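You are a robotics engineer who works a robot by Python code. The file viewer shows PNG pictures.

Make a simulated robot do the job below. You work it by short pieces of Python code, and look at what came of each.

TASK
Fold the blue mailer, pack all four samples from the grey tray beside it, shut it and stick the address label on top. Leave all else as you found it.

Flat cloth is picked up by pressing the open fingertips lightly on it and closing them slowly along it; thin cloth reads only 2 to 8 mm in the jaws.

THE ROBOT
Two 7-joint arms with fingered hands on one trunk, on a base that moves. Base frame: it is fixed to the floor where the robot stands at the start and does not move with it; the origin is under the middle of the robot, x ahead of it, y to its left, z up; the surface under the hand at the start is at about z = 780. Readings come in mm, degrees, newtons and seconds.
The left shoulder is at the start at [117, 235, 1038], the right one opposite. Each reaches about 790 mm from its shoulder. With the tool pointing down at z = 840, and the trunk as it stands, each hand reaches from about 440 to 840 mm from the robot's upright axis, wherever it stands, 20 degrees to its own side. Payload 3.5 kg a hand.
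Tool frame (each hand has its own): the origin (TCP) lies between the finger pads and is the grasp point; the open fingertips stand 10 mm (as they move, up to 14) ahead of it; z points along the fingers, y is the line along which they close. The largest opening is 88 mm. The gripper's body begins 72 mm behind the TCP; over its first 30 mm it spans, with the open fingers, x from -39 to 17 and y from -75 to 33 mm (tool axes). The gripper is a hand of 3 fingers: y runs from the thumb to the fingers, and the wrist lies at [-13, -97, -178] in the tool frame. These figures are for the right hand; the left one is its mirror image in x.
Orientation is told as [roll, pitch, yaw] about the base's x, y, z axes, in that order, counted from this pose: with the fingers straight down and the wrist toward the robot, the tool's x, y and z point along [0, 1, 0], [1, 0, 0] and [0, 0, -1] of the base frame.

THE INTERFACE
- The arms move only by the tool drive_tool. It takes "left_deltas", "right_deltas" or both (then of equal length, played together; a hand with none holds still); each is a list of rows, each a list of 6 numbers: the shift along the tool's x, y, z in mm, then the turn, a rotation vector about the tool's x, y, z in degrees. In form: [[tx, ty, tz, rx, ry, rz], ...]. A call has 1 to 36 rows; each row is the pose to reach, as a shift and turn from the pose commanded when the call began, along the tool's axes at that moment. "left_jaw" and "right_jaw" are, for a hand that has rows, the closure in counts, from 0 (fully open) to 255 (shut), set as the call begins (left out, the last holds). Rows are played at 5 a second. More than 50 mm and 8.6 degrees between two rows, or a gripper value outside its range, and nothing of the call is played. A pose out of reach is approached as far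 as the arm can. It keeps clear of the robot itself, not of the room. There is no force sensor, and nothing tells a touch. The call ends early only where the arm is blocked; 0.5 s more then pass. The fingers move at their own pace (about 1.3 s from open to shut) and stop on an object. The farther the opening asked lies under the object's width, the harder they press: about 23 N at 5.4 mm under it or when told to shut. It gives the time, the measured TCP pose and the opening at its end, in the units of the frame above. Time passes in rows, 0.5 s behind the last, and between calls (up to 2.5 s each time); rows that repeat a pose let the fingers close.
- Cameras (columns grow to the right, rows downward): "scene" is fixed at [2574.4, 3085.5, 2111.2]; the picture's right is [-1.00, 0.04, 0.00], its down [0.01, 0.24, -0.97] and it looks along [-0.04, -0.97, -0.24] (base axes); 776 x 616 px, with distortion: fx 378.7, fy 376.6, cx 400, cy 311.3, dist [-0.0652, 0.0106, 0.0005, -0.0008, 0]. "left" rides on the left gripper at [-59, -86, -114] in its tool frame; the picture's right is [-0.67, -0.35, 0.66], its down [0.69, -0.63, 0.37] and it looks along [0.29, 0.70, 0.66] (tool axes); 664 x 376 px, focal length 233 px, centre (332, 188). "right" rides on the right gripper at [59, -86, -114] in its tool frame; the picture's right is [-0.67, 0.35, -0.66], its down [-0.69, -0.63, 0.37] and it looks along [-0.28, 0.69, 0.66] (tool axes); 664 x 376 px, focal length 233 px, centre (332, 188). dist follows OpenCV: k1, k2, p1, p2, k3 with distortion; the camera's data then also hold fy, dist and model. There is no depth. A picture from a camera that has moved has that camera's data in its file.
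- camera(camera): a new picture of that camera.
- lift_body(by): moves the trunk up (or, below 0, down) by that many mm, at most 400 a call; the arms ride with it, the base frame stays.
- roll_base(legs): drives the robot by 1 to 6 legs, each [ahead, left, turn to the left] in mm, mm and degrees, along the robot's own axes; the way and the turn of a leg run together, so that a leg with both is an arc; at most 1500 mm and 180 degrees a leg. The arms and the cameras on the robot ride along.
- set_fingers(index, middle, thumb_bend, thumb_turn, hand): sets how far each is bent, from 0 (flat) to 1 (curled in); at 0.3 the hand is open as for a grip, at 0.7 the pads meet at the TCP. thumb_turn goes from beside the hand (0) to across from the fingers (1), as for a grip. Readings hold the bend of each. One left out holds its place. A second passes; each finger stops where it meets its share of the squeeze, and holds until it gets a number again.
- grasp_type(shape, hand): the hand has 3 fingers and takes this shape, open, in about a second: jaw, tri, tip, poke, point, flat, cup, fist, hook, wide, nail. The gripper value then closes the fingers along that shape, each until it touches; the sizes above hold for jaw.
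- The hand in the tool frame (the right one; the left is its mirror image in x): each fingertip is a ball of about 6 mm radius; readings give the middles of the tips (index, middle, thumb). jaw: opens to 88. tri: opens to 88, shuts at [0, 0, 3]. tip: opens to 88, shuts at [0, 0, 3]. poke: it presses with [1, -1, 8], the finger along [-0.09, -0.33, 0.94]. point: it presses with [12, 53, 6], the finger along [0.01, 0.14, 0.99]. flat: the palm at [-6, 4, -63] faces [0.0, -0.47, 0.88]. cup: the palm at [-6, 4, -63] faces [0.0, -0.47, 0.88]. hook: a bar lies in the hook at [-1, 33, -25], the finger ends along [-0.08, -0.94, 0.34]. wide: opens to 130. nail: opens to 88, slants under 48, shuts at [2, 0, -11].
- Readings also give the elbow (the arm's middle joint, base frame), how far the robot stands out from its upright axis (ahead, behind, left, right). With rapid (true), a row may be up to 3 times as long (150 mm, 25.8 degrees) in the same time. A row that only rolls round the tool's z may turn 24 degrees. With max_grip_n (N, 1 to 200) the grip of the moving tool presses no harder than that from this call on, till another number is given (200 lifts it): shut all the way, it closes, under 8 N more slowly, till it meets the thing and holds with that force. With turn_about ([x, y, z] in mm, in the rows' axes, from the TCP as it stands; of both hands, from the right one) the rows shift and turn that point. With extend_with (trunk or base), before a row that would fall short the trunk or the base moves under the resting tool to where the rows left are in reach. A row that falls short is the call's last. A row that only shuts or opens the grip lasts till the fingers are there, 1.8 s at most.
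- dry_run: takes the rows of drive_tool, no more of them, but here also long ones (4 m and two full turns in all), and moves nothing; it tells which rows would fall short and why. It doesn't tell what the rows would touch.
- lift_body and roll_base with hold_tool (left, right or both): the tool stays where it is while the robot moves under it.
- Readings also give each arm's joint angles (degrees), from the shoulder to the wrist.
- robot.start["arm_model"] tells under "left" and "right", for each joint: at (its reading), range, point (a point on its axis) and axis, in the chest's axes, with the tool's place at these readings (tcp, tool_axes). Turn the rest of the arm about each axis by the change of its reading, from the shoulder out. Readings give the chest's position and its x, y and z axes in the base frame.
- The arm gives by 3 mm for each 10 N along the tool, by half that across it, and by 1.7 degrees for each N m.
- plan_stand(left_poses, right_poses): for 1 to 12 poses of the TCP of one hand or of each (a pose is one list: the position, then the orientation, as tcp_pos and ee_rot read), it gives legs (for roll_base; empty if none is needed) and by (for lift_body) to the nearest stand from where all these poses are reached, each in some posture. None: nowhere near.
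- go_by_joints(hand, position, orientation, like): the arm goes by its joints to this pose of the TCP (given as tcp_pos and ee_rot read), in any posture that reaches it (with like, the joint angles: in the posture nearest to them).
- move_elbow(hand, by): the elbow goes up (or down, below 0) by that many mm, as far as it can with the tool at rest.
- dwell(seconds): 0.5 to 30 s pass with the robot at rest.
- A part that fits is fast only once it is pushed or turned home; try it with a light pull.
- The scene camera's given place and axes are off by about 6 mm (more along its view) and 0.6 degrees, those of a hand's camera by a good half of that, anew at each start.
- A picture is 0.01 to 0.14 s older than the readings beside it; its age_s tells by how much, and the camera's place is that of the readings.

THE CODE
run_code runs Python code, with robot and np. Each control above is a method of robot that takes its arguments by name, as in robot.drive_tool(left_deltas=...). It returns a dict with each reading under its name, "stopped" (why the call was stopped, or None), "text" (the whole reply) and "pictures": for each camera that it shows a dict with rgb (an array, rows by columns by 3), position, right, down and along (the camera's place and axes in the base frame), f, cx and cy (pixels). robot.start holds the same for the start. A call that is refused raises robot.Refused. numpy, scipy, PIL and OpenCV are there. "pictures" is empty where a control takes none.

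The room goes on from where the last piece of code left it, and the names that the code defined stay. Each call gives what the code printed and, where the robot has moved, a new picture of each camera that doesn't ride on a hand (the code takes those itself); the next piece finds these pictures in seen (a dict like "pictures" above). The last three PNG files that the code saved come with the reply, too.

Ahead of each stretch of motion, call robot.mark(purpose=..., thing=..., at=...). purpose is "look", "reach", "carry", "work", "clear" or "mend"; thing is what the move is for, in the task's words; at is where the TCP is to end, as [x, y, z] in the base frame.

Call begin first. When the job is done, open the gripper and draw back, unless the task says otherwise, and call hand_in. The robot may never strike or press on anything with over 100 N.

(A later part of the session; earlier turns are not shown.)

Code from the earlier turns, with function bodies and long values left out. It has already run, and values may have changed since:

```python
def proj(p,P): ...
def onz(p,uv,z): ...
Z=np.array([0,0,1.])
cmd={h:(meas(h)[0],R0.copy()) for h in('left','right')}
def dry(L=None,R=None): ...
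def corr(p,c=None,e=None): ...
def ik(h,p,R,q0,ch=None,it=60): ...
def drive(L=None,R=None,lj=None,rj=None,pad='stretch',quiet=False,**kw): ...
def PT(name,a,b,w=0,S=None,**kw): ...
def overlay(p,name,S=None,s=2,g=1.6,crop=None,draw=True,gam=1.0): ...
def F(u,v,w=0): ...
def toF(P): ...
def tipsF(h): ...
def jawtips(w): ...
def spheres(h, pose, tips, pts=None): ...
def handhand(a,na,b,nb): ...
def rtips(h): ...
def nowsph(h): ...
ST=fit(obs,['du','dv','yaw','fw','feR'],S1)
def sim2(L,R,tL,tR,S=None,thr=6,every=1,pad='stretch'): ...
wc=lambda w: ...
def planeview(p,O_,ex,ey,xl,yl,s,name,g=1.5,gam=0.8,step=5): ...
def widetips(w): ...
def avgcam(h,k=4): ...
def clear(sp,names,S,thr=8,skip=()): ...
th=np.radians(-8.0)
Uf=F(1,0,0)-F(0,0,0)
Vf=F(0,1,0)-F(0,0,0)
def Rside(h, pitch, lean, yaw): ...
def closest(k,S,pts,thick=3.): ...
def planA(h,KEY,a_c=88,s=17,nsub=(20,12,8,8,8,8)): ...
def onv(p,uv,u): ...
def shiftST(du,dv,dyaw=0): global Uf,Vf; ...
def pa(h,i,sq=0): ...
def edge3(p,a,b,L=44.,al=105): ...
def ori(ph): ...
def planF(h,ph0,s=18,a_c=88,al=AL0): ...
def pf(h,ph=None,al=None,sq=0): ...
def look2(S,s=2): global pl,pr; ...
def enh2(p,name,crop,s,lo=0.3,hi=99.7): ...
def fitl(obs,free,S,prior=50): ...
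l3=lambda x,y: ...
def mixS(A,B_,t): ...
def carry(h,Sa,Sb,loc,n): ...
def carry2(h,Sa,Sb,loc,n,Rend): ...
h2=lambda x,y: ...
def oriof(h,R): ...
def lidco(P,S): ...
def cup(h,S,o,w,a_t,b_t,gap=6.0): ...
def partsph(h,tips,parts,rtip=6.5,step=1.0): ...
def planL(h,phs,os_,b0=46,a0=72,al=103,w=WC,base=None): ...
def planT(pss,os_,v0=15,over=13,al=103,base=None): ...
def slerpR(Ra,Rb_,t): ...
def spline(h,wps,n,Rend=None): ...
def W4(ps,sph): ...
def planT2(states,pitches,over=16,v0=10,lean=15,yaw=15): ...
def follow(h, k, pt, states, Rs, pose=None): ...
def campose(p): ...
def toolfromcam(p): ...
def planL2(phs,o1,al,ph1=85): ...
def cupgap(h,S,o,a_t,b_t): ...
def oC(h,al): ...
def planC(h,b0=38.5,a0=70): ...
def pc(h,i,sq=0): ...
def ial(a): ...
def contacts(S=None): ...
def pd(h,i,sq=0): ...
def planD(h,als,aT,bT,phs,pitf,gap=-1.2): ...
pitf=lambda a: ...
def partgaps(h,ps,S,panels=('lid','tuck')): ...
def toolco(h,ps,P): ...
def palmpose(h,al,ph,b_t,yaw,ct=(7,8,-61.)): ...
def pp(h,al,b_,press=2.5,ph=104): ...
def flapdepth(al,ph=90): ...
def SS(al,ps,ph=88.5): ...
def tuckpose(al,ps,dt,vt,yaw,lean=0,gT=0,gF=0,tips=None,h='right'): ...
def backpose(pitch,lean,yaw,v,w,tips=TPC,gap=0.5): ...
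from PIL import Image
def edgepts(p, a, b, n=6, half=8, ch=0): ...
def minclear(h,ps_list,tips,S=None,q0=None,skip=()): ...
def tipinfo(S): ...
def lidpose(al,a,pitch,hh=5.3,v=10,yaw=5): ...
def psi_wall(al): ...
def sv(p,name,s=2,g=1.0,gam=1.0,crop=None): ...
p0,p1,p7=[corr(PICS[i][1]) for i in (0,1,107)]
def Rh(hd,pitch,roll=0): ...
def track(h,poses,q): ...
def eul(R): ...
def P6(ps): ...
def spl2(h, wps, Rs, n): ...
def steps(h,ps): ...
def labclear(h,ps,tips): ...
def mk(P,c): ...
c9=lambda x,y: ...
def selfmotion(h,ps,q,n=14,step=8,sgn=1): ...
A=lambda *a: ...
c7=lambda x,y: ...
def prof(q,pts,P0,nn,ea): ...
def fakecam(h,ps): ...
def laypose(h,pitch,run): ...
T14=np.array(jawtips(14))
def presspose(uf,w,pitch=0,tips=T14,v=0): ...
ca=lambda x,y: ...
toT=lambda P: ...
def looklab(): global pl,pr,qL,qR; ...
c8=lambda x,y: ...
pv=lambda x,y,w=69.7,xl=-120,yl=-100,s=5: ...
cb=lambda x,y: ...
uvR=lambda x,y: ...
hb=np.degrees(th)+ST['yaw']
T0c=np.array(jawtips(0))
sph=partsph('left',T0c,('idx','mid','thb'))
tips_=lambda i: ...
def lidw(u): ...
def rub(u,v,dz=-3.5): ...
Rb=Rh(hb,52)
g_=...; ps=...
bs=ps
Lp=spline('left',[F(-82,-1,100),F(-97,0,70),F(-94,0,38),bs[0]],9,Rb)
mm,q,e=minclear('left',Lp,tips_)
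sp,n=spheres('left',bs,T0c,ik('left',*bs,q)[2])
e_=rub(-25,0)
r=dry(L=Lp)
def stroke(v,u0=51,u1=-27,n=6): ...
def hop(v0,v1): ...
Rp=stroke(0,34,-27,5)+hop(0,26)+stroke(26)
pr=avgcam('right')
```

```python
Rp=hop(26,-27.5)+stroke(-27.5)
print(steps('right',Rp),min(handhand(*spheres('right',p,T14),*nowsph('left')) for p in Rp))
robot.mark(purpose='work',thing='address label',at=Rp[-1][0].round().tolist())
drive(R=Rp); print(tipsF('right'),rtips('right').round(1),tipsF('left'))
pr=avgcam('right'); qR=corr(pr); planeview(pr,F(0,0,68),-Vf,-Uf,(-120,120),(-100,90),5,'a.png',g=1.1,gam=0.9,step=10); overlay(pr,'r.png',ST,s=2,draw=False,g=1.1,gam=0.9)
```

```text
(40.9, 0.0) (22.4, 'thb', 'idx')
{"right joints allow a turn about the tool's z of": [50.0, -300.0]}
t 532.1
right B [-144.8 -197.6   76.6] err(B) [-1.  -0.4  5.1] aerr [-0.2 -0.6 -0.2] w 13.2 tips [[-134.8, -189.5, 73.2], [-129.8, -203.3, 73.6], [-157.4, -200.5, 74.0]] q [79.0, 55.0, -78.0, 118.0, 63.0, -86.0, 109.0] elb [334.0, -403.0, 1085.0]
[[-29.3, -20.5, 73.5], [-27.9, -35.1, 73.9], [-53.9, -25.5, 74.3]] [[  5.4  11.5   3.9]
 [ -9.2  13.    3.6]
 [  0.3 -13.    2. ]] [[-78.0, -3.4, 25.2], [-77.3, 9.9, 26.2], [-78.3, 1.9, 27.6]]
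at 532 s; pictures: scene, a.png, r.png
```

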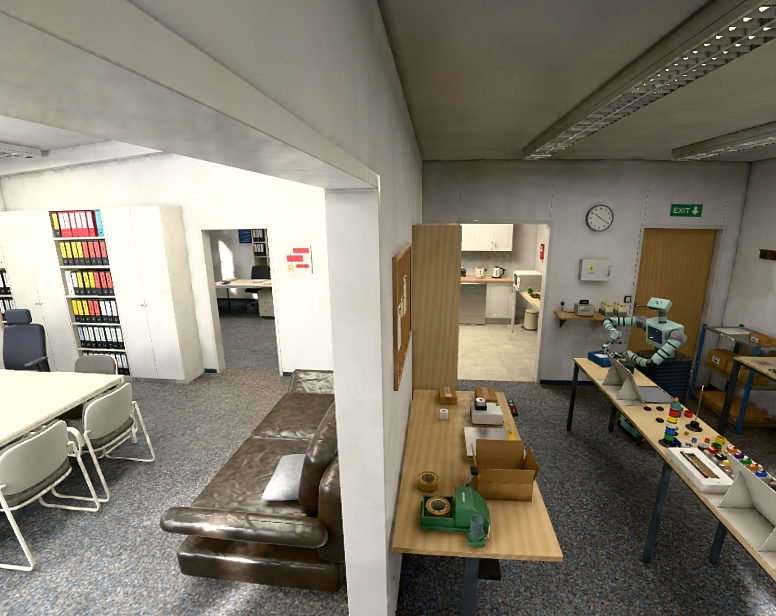

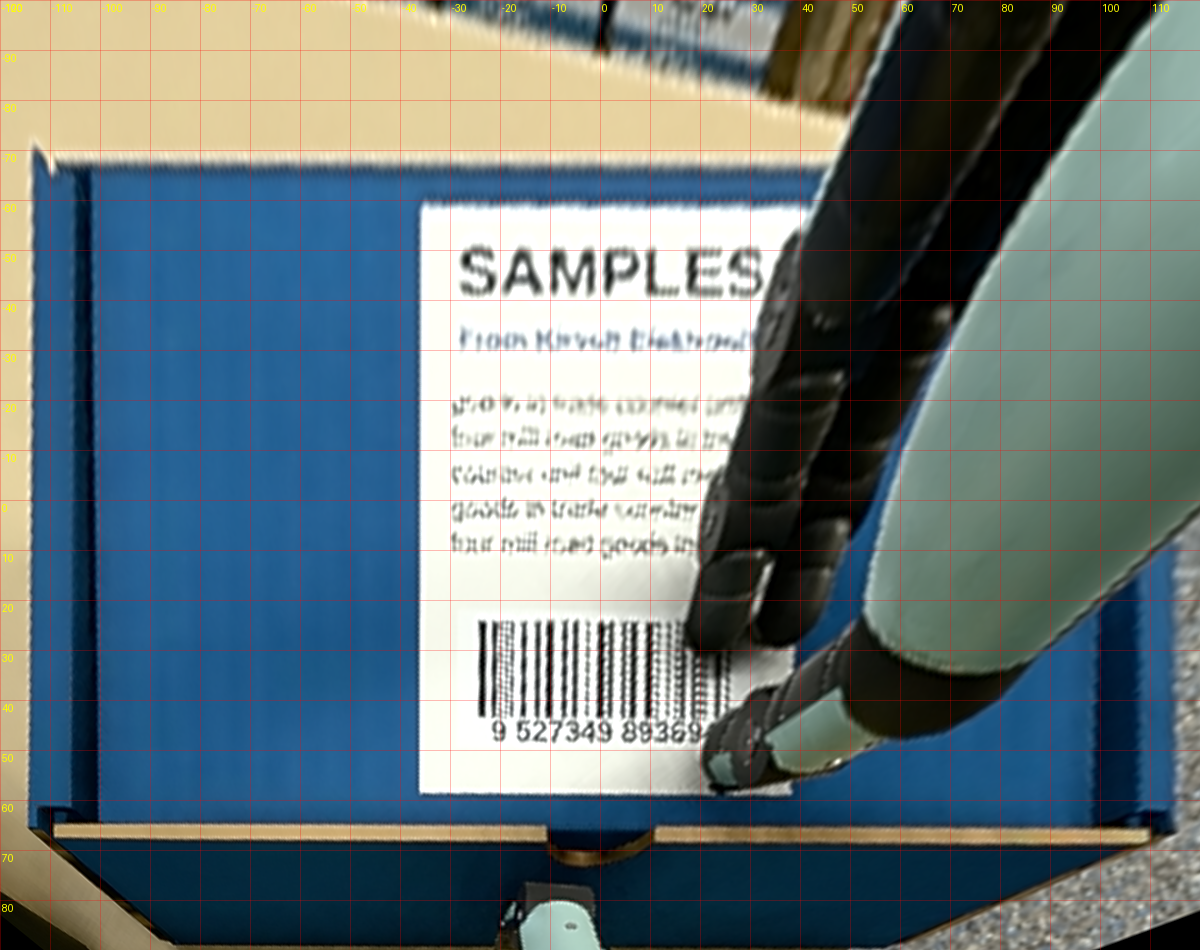

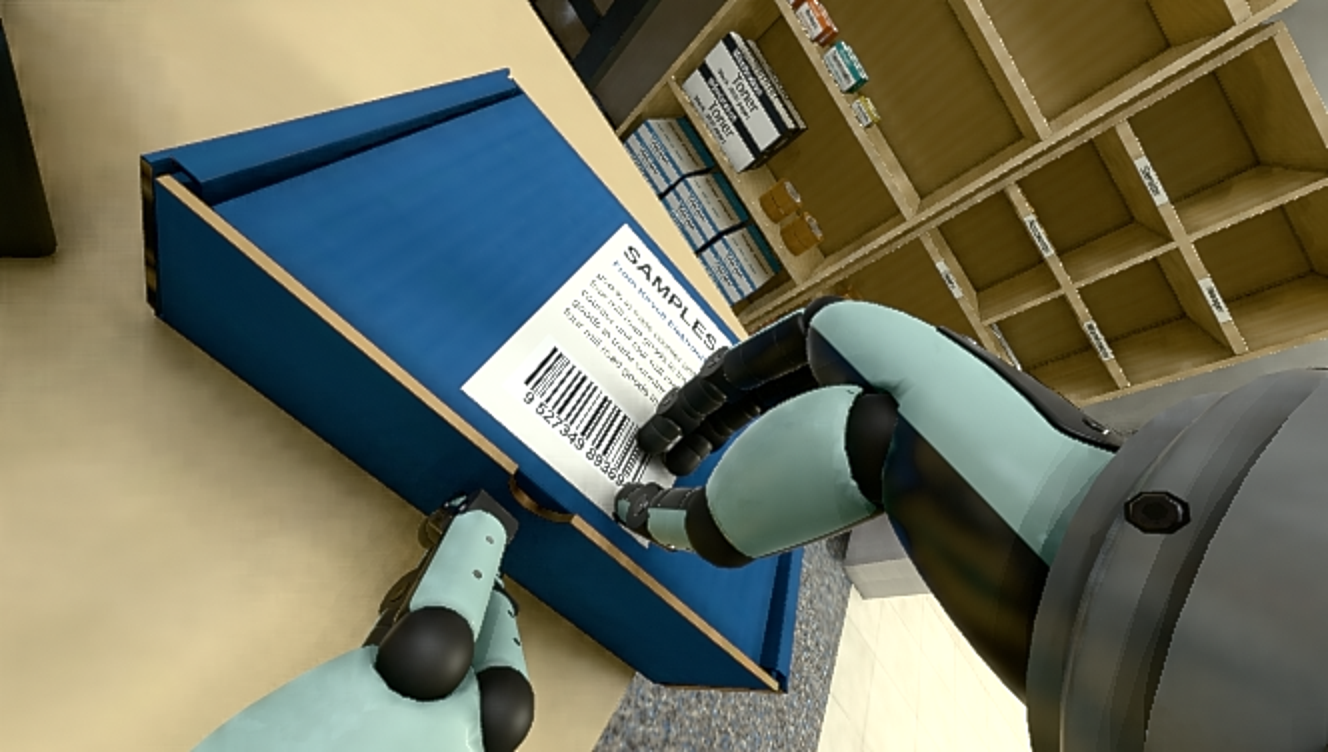

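```python
def thumbrub(u,v,pitch,dz=-3.0):
    R_=Rside('right',pitch,0,0); return (F(u,v,lidw(u)+6+dz)-R_@T14[2],R_)
Rp=[thumbrub(-52,-29,6),thumbrub(-50.5,-29,10)]+[thumbrub(-50.5,v,10) for v in np.linspace(-29,28,6)[1:]]
p_,R_=cmd['left']; Lp=[(p_-d*Uf+z*Z,R_) for d,z in ((8,1),(18,3),(27,5),(33,7),(36,8))]
sim2(Lp,Rp,T0c,T14,thr=9,pad='hold'); r=dry(L=Lp); r2_=dry(R=Rp)
if 'every row' in r['text'] and 'every row' in r2_['text']:
    robot.mark(purpose='work',thing='address label',at=Rp[-1][0].round().tolist())
    drive(L=Lp,R=Rp,pad='hold'); print(tipsF('right'),rtips('right').round(1))
    pr=avgcam('right'); qR=corr(pr); planeview(pr,F(0,0,68),-Vf,-Uf,(-120,120),(-100,90),5,'a.png',g=1.1,gam=0.9,step=10)
```

```text
0 L {'idx-fw': 8.0, 'mid-fw': 8.0}  R {'thb-fw': 4.2, 'thb-lid': -3.0, 'idx-lid': -1.1, 'mid-lid': -1.3, 'thb-tuck': 3.4}  (23.1, 'idx', 'thb')
1 L {}  R {'thb-fw': 4.1, 'thb-lid': -3.0, 'idx-lid': 0.7, 'mid-lid': 0.5, 'thb-tuck': 4.1}  (29.6, 'idx', 'thb')
2 L {}  R {'thb-fw': 4.1, 'thb-lid': -3.0, 'idx-lid': 0.7, 'mid-lid': 0.5, 'thb-tuck': 4.1}  (33.0, 'idx', 'thb')
3 L {}  R {'thb-fw': 5.2, 'thb-lid': -3.0, 'idx-lid': 0.7, 'mid-lid': 0.5, 'thb-tuck': 4.1}  (37.2, 'idx', 'thb')
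4 L {}  R {'thb-fw': 5.0, 'thb-lid': -3.0, 'idx-lid': 0.7, 'mid-lid': 0.5, 'thb-tuck': 4.1}  (38.5, 'mid', 'thb')
5 L {}  R {'thb-fw': 4.1, 'thb-lid': -3.0, 'idx-lid': 0.7, 'mid-lid': 0.5, 'thb-tuck': 4.1}  (38.8, 'mid', 'thb')
6 L {}  R {'thb-fw': 4.1, 'thb-lid': -3.0, 'idx-lid': 0.7, 'mid-lid': 0.5, 'thb-tuck': 4.1}  (41.3, 'mid', 'thb')
every row is in reach
left fingertips at the last pose, as now bent (base frame): [[435.0, -95.0, 815.0], [435.0, -82.0, 816.0], [435.0, -89.0, 817.0]]
every row is in reach
right fingertips at the last pose, as now bent (base frame): [[522.0, -49.0, 855.0], [524.0, -62.0, 857.0], [497.0, -56.0, 853.0]]
{"left joints allow a turn about the tool's z of": [90.0, -20.0], "right joints allow a turn about the tool's z of": [40.0, -60.0]}
t 534.0
left B [-226.1 -192.    35.4] err(B) [-2.1 -0.7  0.7] aerr [ 0.3 -0.2  0. ] w 0.0 tips [[-224.1, -196.6, 33.0], [-226.7, -183.5, 34.0], [-225.7, -191.5, 35.4]] q [42.0, -0.0, -77.0, 90.0, 78.0, 121.0, -136.0] elb [224.0, 189.0, 853.0]
right B [-152.8 -144.9   76.8] err(B) [ 2.2 -0.3  2.9] aerr [-0.4 -0.3 -0.2] w 13.6 tips [[-141.3, -135.8, 74.9], [-137.5, -150.5, 75.6], [-163.5, -147.4, 73.0]] q [79.0, 46.0, -78.0, 118.0, 56.0, -96.0, 119.0] elb [352.0, -364.0, 1063.0]
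[[-22.1, 33.0, 75.2], [-22.1, 17.9, 75.9], [-46.5, 27.4, 73.3]] [[  5.9  12.9   4.2]
 [ -9.2  13.    3.6]
 [  0.2 -11.5   1.8]]
at 534 s; pictures: scene, a.png
```

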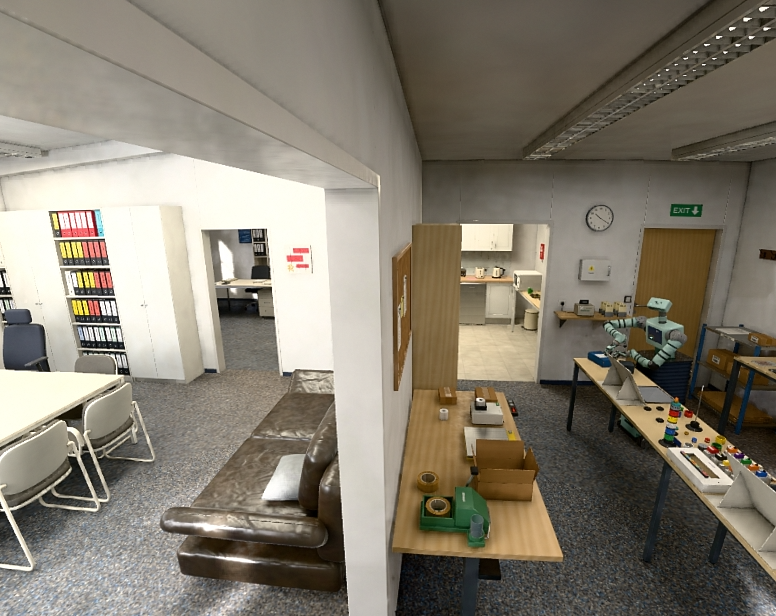

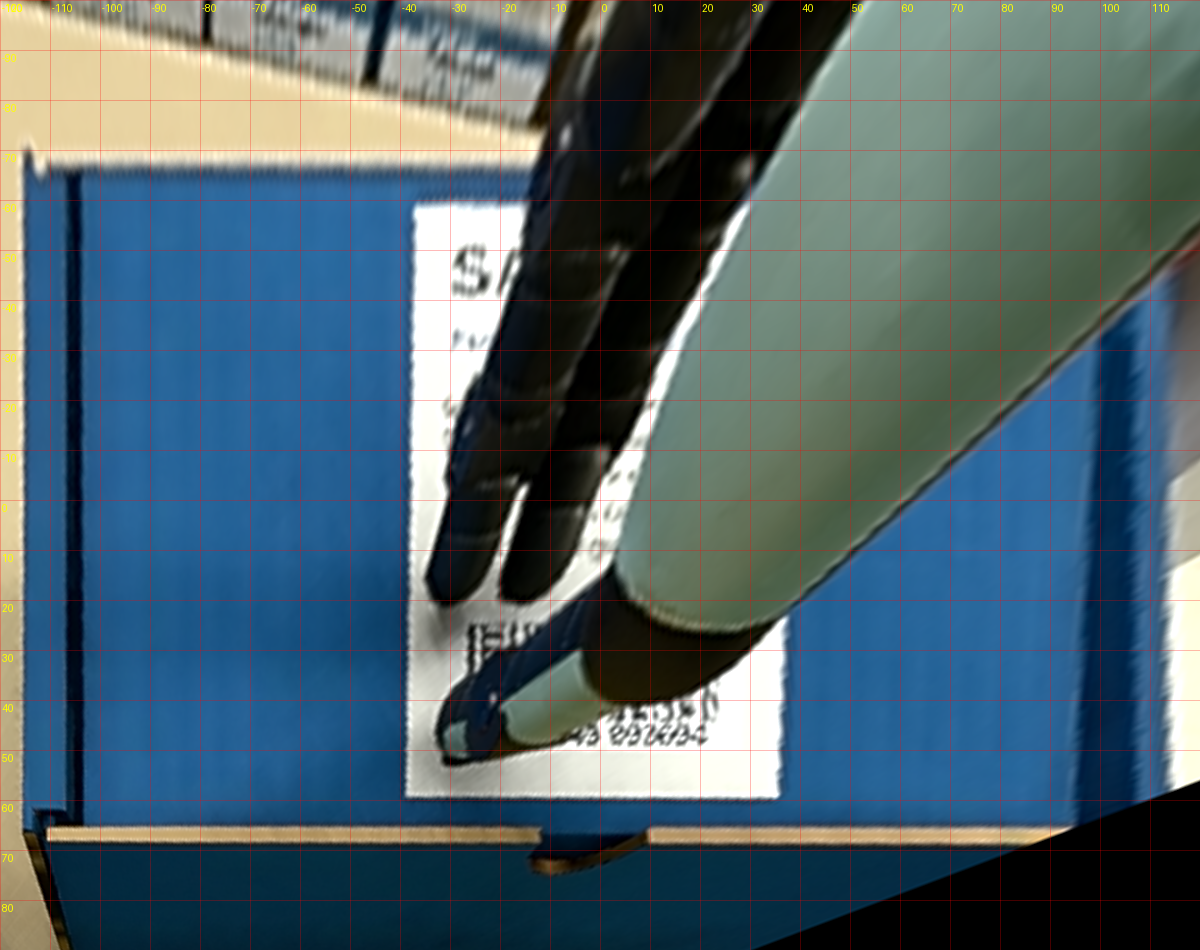

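```python
Rend=(F(-50,-45,240),Rside('right',4,0,5)); Lend=(F(-150,25,150),Rh(hb-8,58))
Rp=spline('right',[F(-37,25,105),F(-40,-5,180),Rend[0]],10,Rend[1])
Lp=spline('left',[F(-130,3,62),F(-143,14,110),Lend[0]],10,Lend[1])
print(steps('right',Rp),steps('left',Lp))
sim2(Lp,Rp,lambda i:jawtips(0) if i<3 else widetips(min(130,22*(i-2))),lambda i:jawtips(min(88,14+14*(i+1))),thr=18)
r=dry(L=Lp); r2_=dry(R=Rp)
qq=fakecam('left',Lend); print([proj(qq,F(*p))[0].round().tolist() for p in ((58,38,70),(58,-38,70),(-58,38,67),(-58,-38,67))])
qq=fakecam('right',Rend); print([proj(qq,F(*p))[0].round().tolist() for p in ((58,38,70),(58,-38,70),(-58,38,67),(-58,-38,67),(-68,113,68),(-68,-113,68))])
```

```text
(25.1, 0.8) (16.9, 1.0)
0 L {}  R {}  (46.1, 'mid', 'thb')
1 L {}  R {}  (50.4, 'mid', 'thb')
2 L {}  R {}  (54.3, 'mid', 'thb')
3 L {}  R {}  (49.9, 'mid', 'thb')
4 L {}  R {}  (43.7, 'idx', 'thb')
5 L {}  R {}  (42.9, 'idx', 'thb')
6 L {}  R {}  (42.8, 'idx', 'thb')
7 L {}  R {}  (45.1, 'idx', 'thb')
8 L {}  R {}  (50.3, 'idx', 'thb')
9 L {}  R {}  (59.0, 'idx', 'thb')
left hand would fall short: row 7, 8, 9, 10 (row 7: the arm would meet the other arm; short by 4.0 mm and 0.0 degrees; the last pose is in reach with the trunk moved by 50.0 mm; with extend_with the robot looks for a place from which the rows are in reach)
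left fingertips at the last pose, as now bent (base frame): [[398.0, -74.0, 930.0], [399.0, -61.0, 931.0], [398.0, -68.0, 932.0]]
every row is in reach
right fingertips at the last pose, as now bent (base frame): [[516.0, -121.0, 1020.0], [519.0, -134.0, 1021.0], [493.0, -131.0, 1020.0]]
[[405.0, 264.0], [447.0, 229.0], [411.0, 295.0], [475.0, 244.0]]
[[235.0, 174.0], [273.0, 213.0], [156.0, 232.0], [213.0, 281.0], [78.0, 181.0], [257.0, 332.0]]
at 534 s; pictures: scene
```

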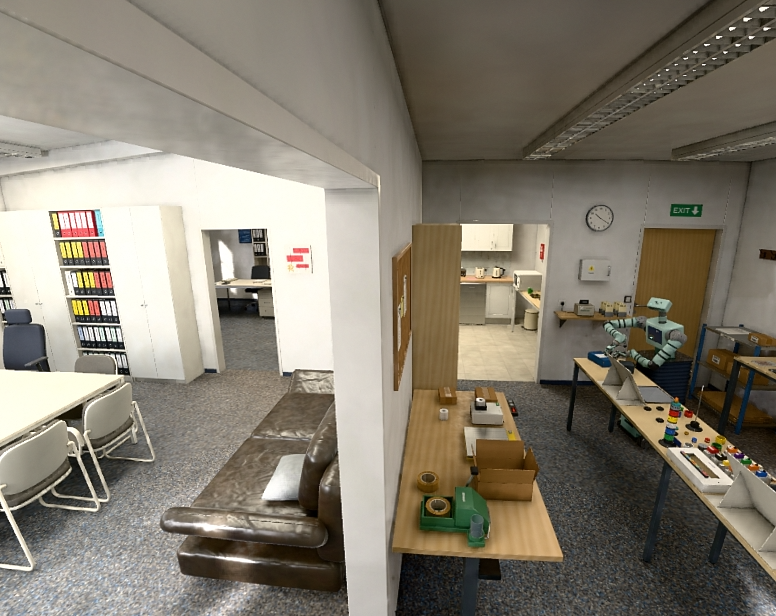

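```python
Rend=(F(-45,-80,245),Rside('right',4,0,5)); Lend=(F(-155,28,150),Rh(hb-8,58))
Rp=spline('right',[F(-36,24,108),F(-36,-20,185),Rend[0]],10,Rend[1])
Lp=spline('left',[F(-132,3,60),F(-147,15,108),Lend[0]],10,Lend[1])
r=dry(L=Lp,R=Rp)
if 'every row' in r['text']:
    robot.mark(purpose='clear',thing='mailer',at=Rend[0].round().tolist())
    drive(L=Lp,R=Rp,lj=wc(90),rj=0)
    pl=avgcam('left'); pr=avgcam('right'); qL,qR=corr(pl),corr(pr)
    overlay(pl,'l.png',ST,s=4.5,crop=(320,150,620,376),draw=False,g=1.2,gam=0.85); overlay(pr,'r.png',ST,s=2,draw=False,g=1.1,gam=0.9)
    planeview(pr,F(0,0,68),-Vf,-Uf,(-130,130),(-90,100),5,'a.png',g=1.1,gam=0.9,step=10)
```

```text
every row is in reach
left fingertips at the last pose, as now bent (base frame): [[393.0, -72.0, 930.0], [394.0, -59.0, 931.0], [392.0, -66.0, 932.0]]
right fingertips at the last pose, as now bent (base frame): [[525.0, -155.0, 1025.0], [528.0, -169.0, 1026.0], [502.0, -165.0, 1026.0]]
{"left joints allow a turn about the tool's z of": [90.0, -30.0], "right joints allow a turn about the tool's z of": [110.0, -110.0]}
t 536.7
left B [-269.3 -174.   149.5] err(B) [-0.6  0.  -0.2] aerr [ 0.2 -0.1 -0. ] w 82.8 tips [[-241.2, -176.1, 189.8], [-242.0, -161.5, 191.8], [-295.2, -176.6, 105.5]] q [40.0, 6.0, -76.0, 118.0, 73.0, 118.0, -155.0] elb [223.0, 222.0, 850.0]
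right B [-137.7 -251.6  246.5] err(B) [-2.6 -0.6  1.8] aerr [ 0.  -0.5 -0.1] w 81.0 tips [[-96.0, -231.6, 246.7], [-87.6, -243.9, 246.4], [-185.5, -268.6, 241.7]] q [91.0, 74.0, -63.0, 124.0, 91.0, -87.0, 89.0] elb [282.0, -458.0, 1181.0]
at 538 s; pictures: scene, l.png, r.png, a.png
```

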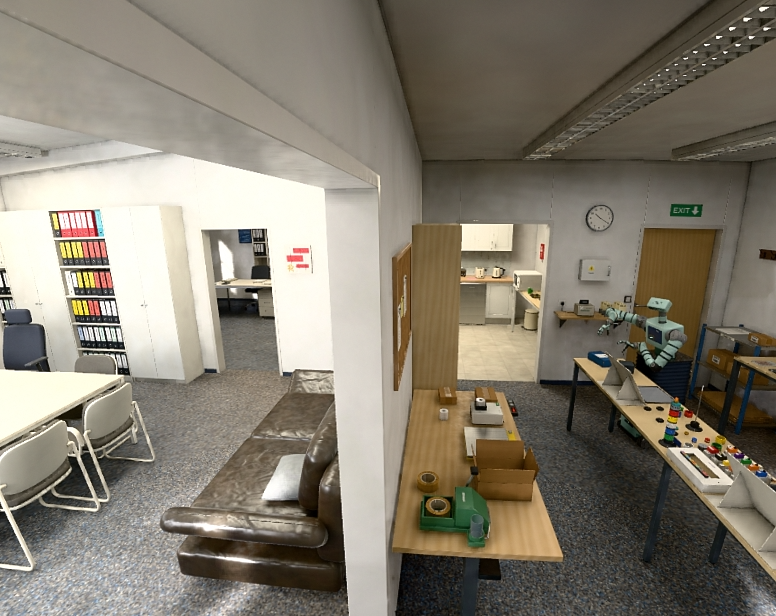

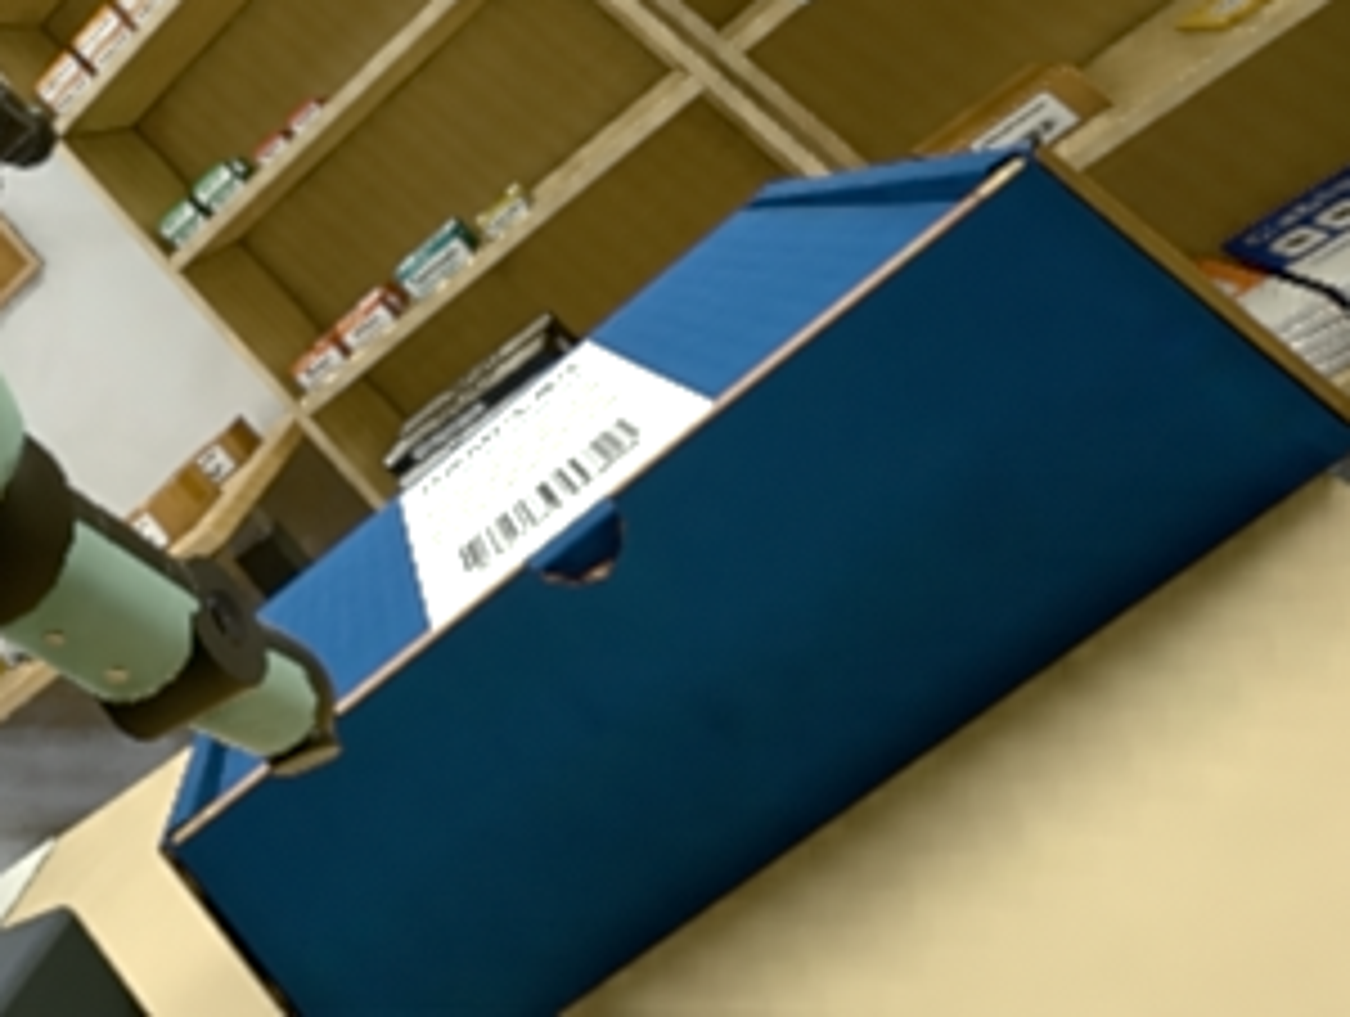

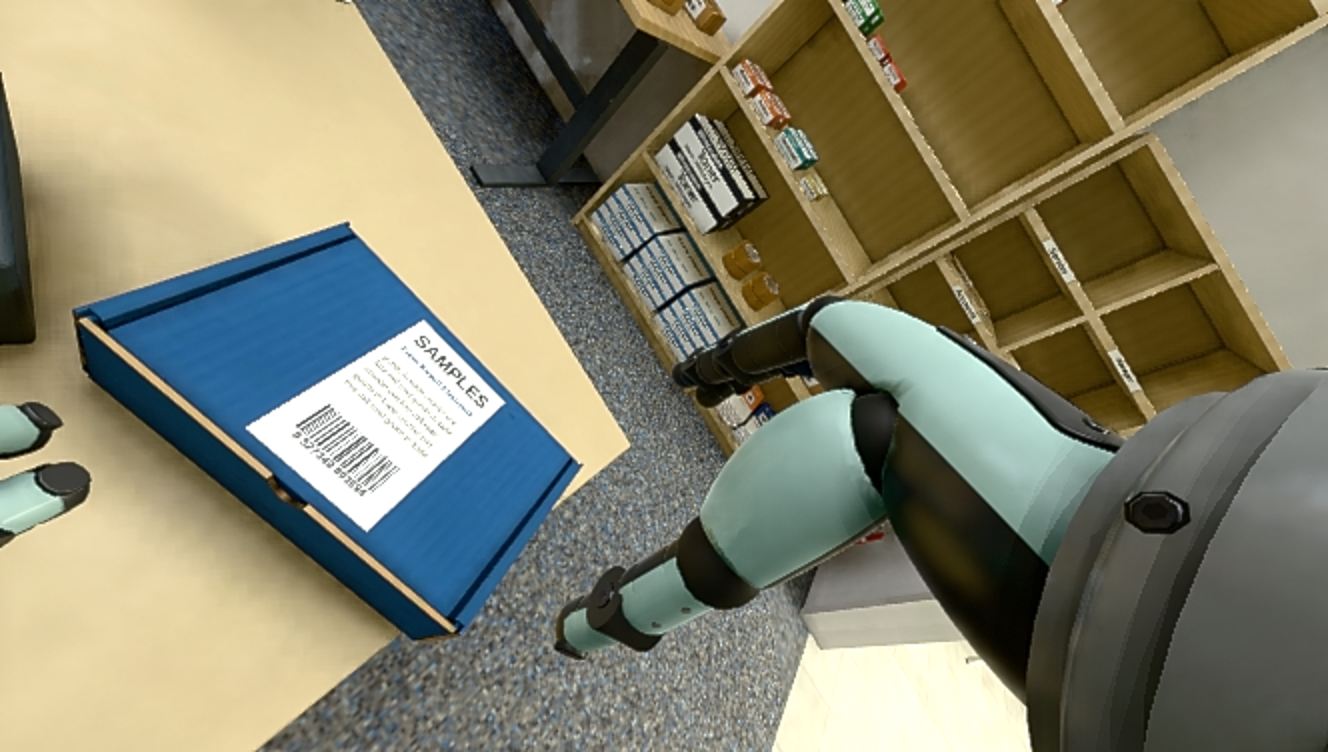

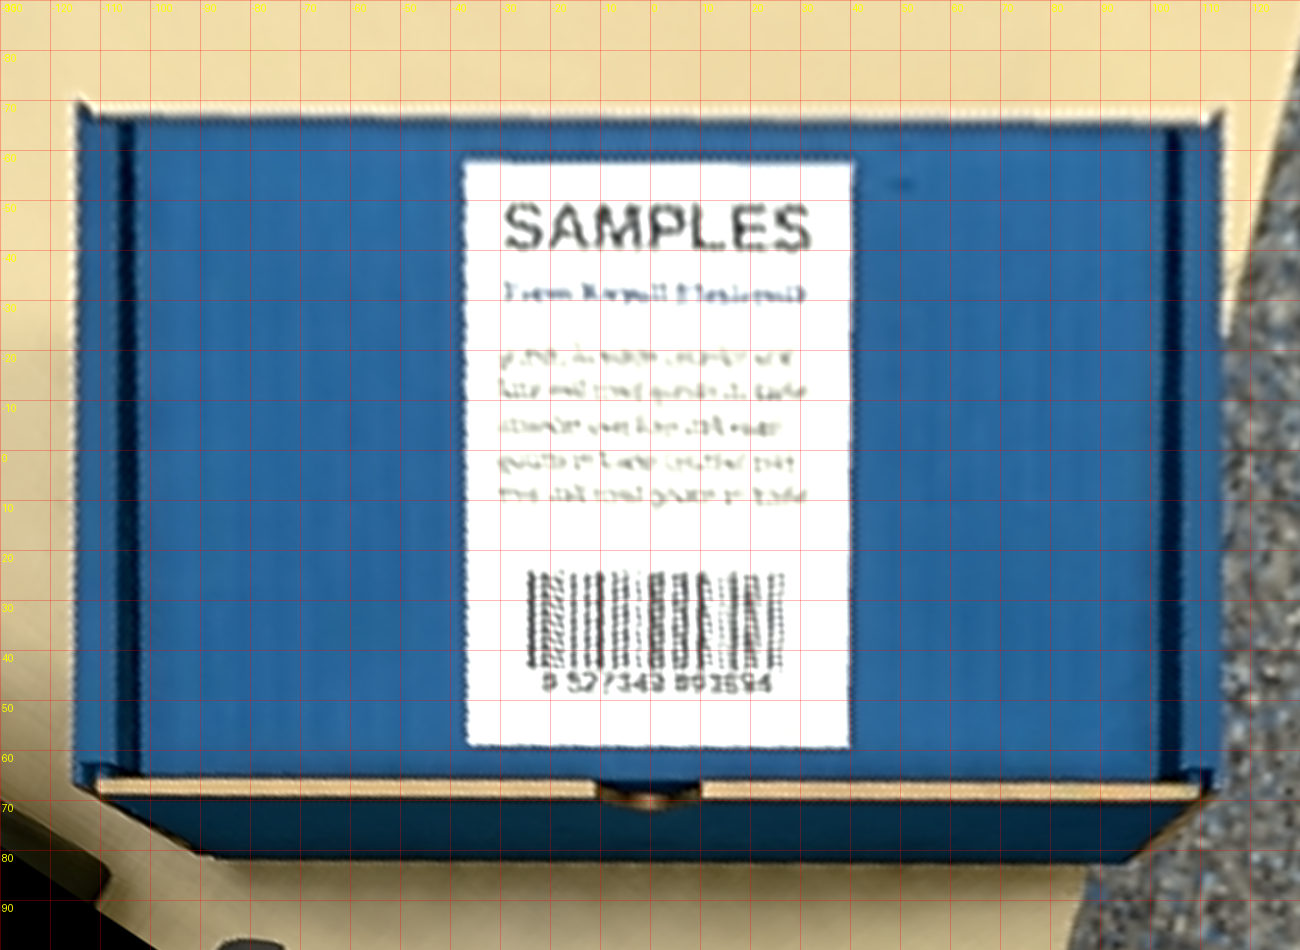

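```python
print('dispenser far-right foot now',onz(qR,h2(35,341),780).round(1),'at start',onz(p1,h2(245,398),780).round(1))
a=robot.start['pictures']['scene']['rgb']; b=robot.camera(camera='scene')['pictures']['scene']['rgb']
crop=lambda im:np.array(Image.fromarray(im[290:580,560:776]).resize((648,870),Image.BICUBIC))
Image.fromarray(np.hstack([crop(a),crop(b)])).save('s.png')
for h in ('left','right'): print(h,clear(*nowsph(h),ST,60))
```

```text
dispenser far-right foot now [467.1  53.9 780. ] at start [467.2  50.4 780. ]
left {'elbow-TABLE': 59.2}
right {}
at 540 s; pictures: s.png
```

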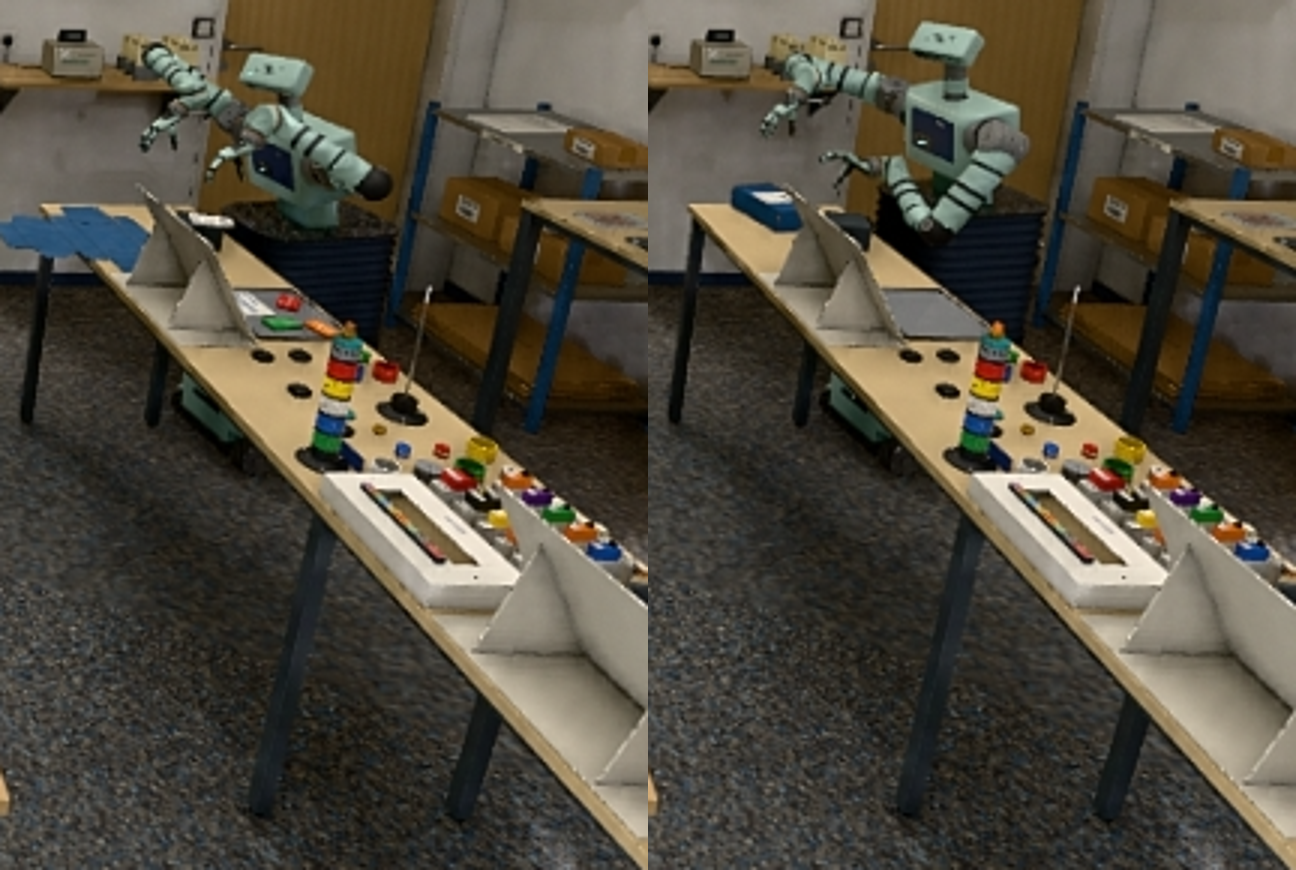

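Request:
hand_in()

```text
Handed in.
```

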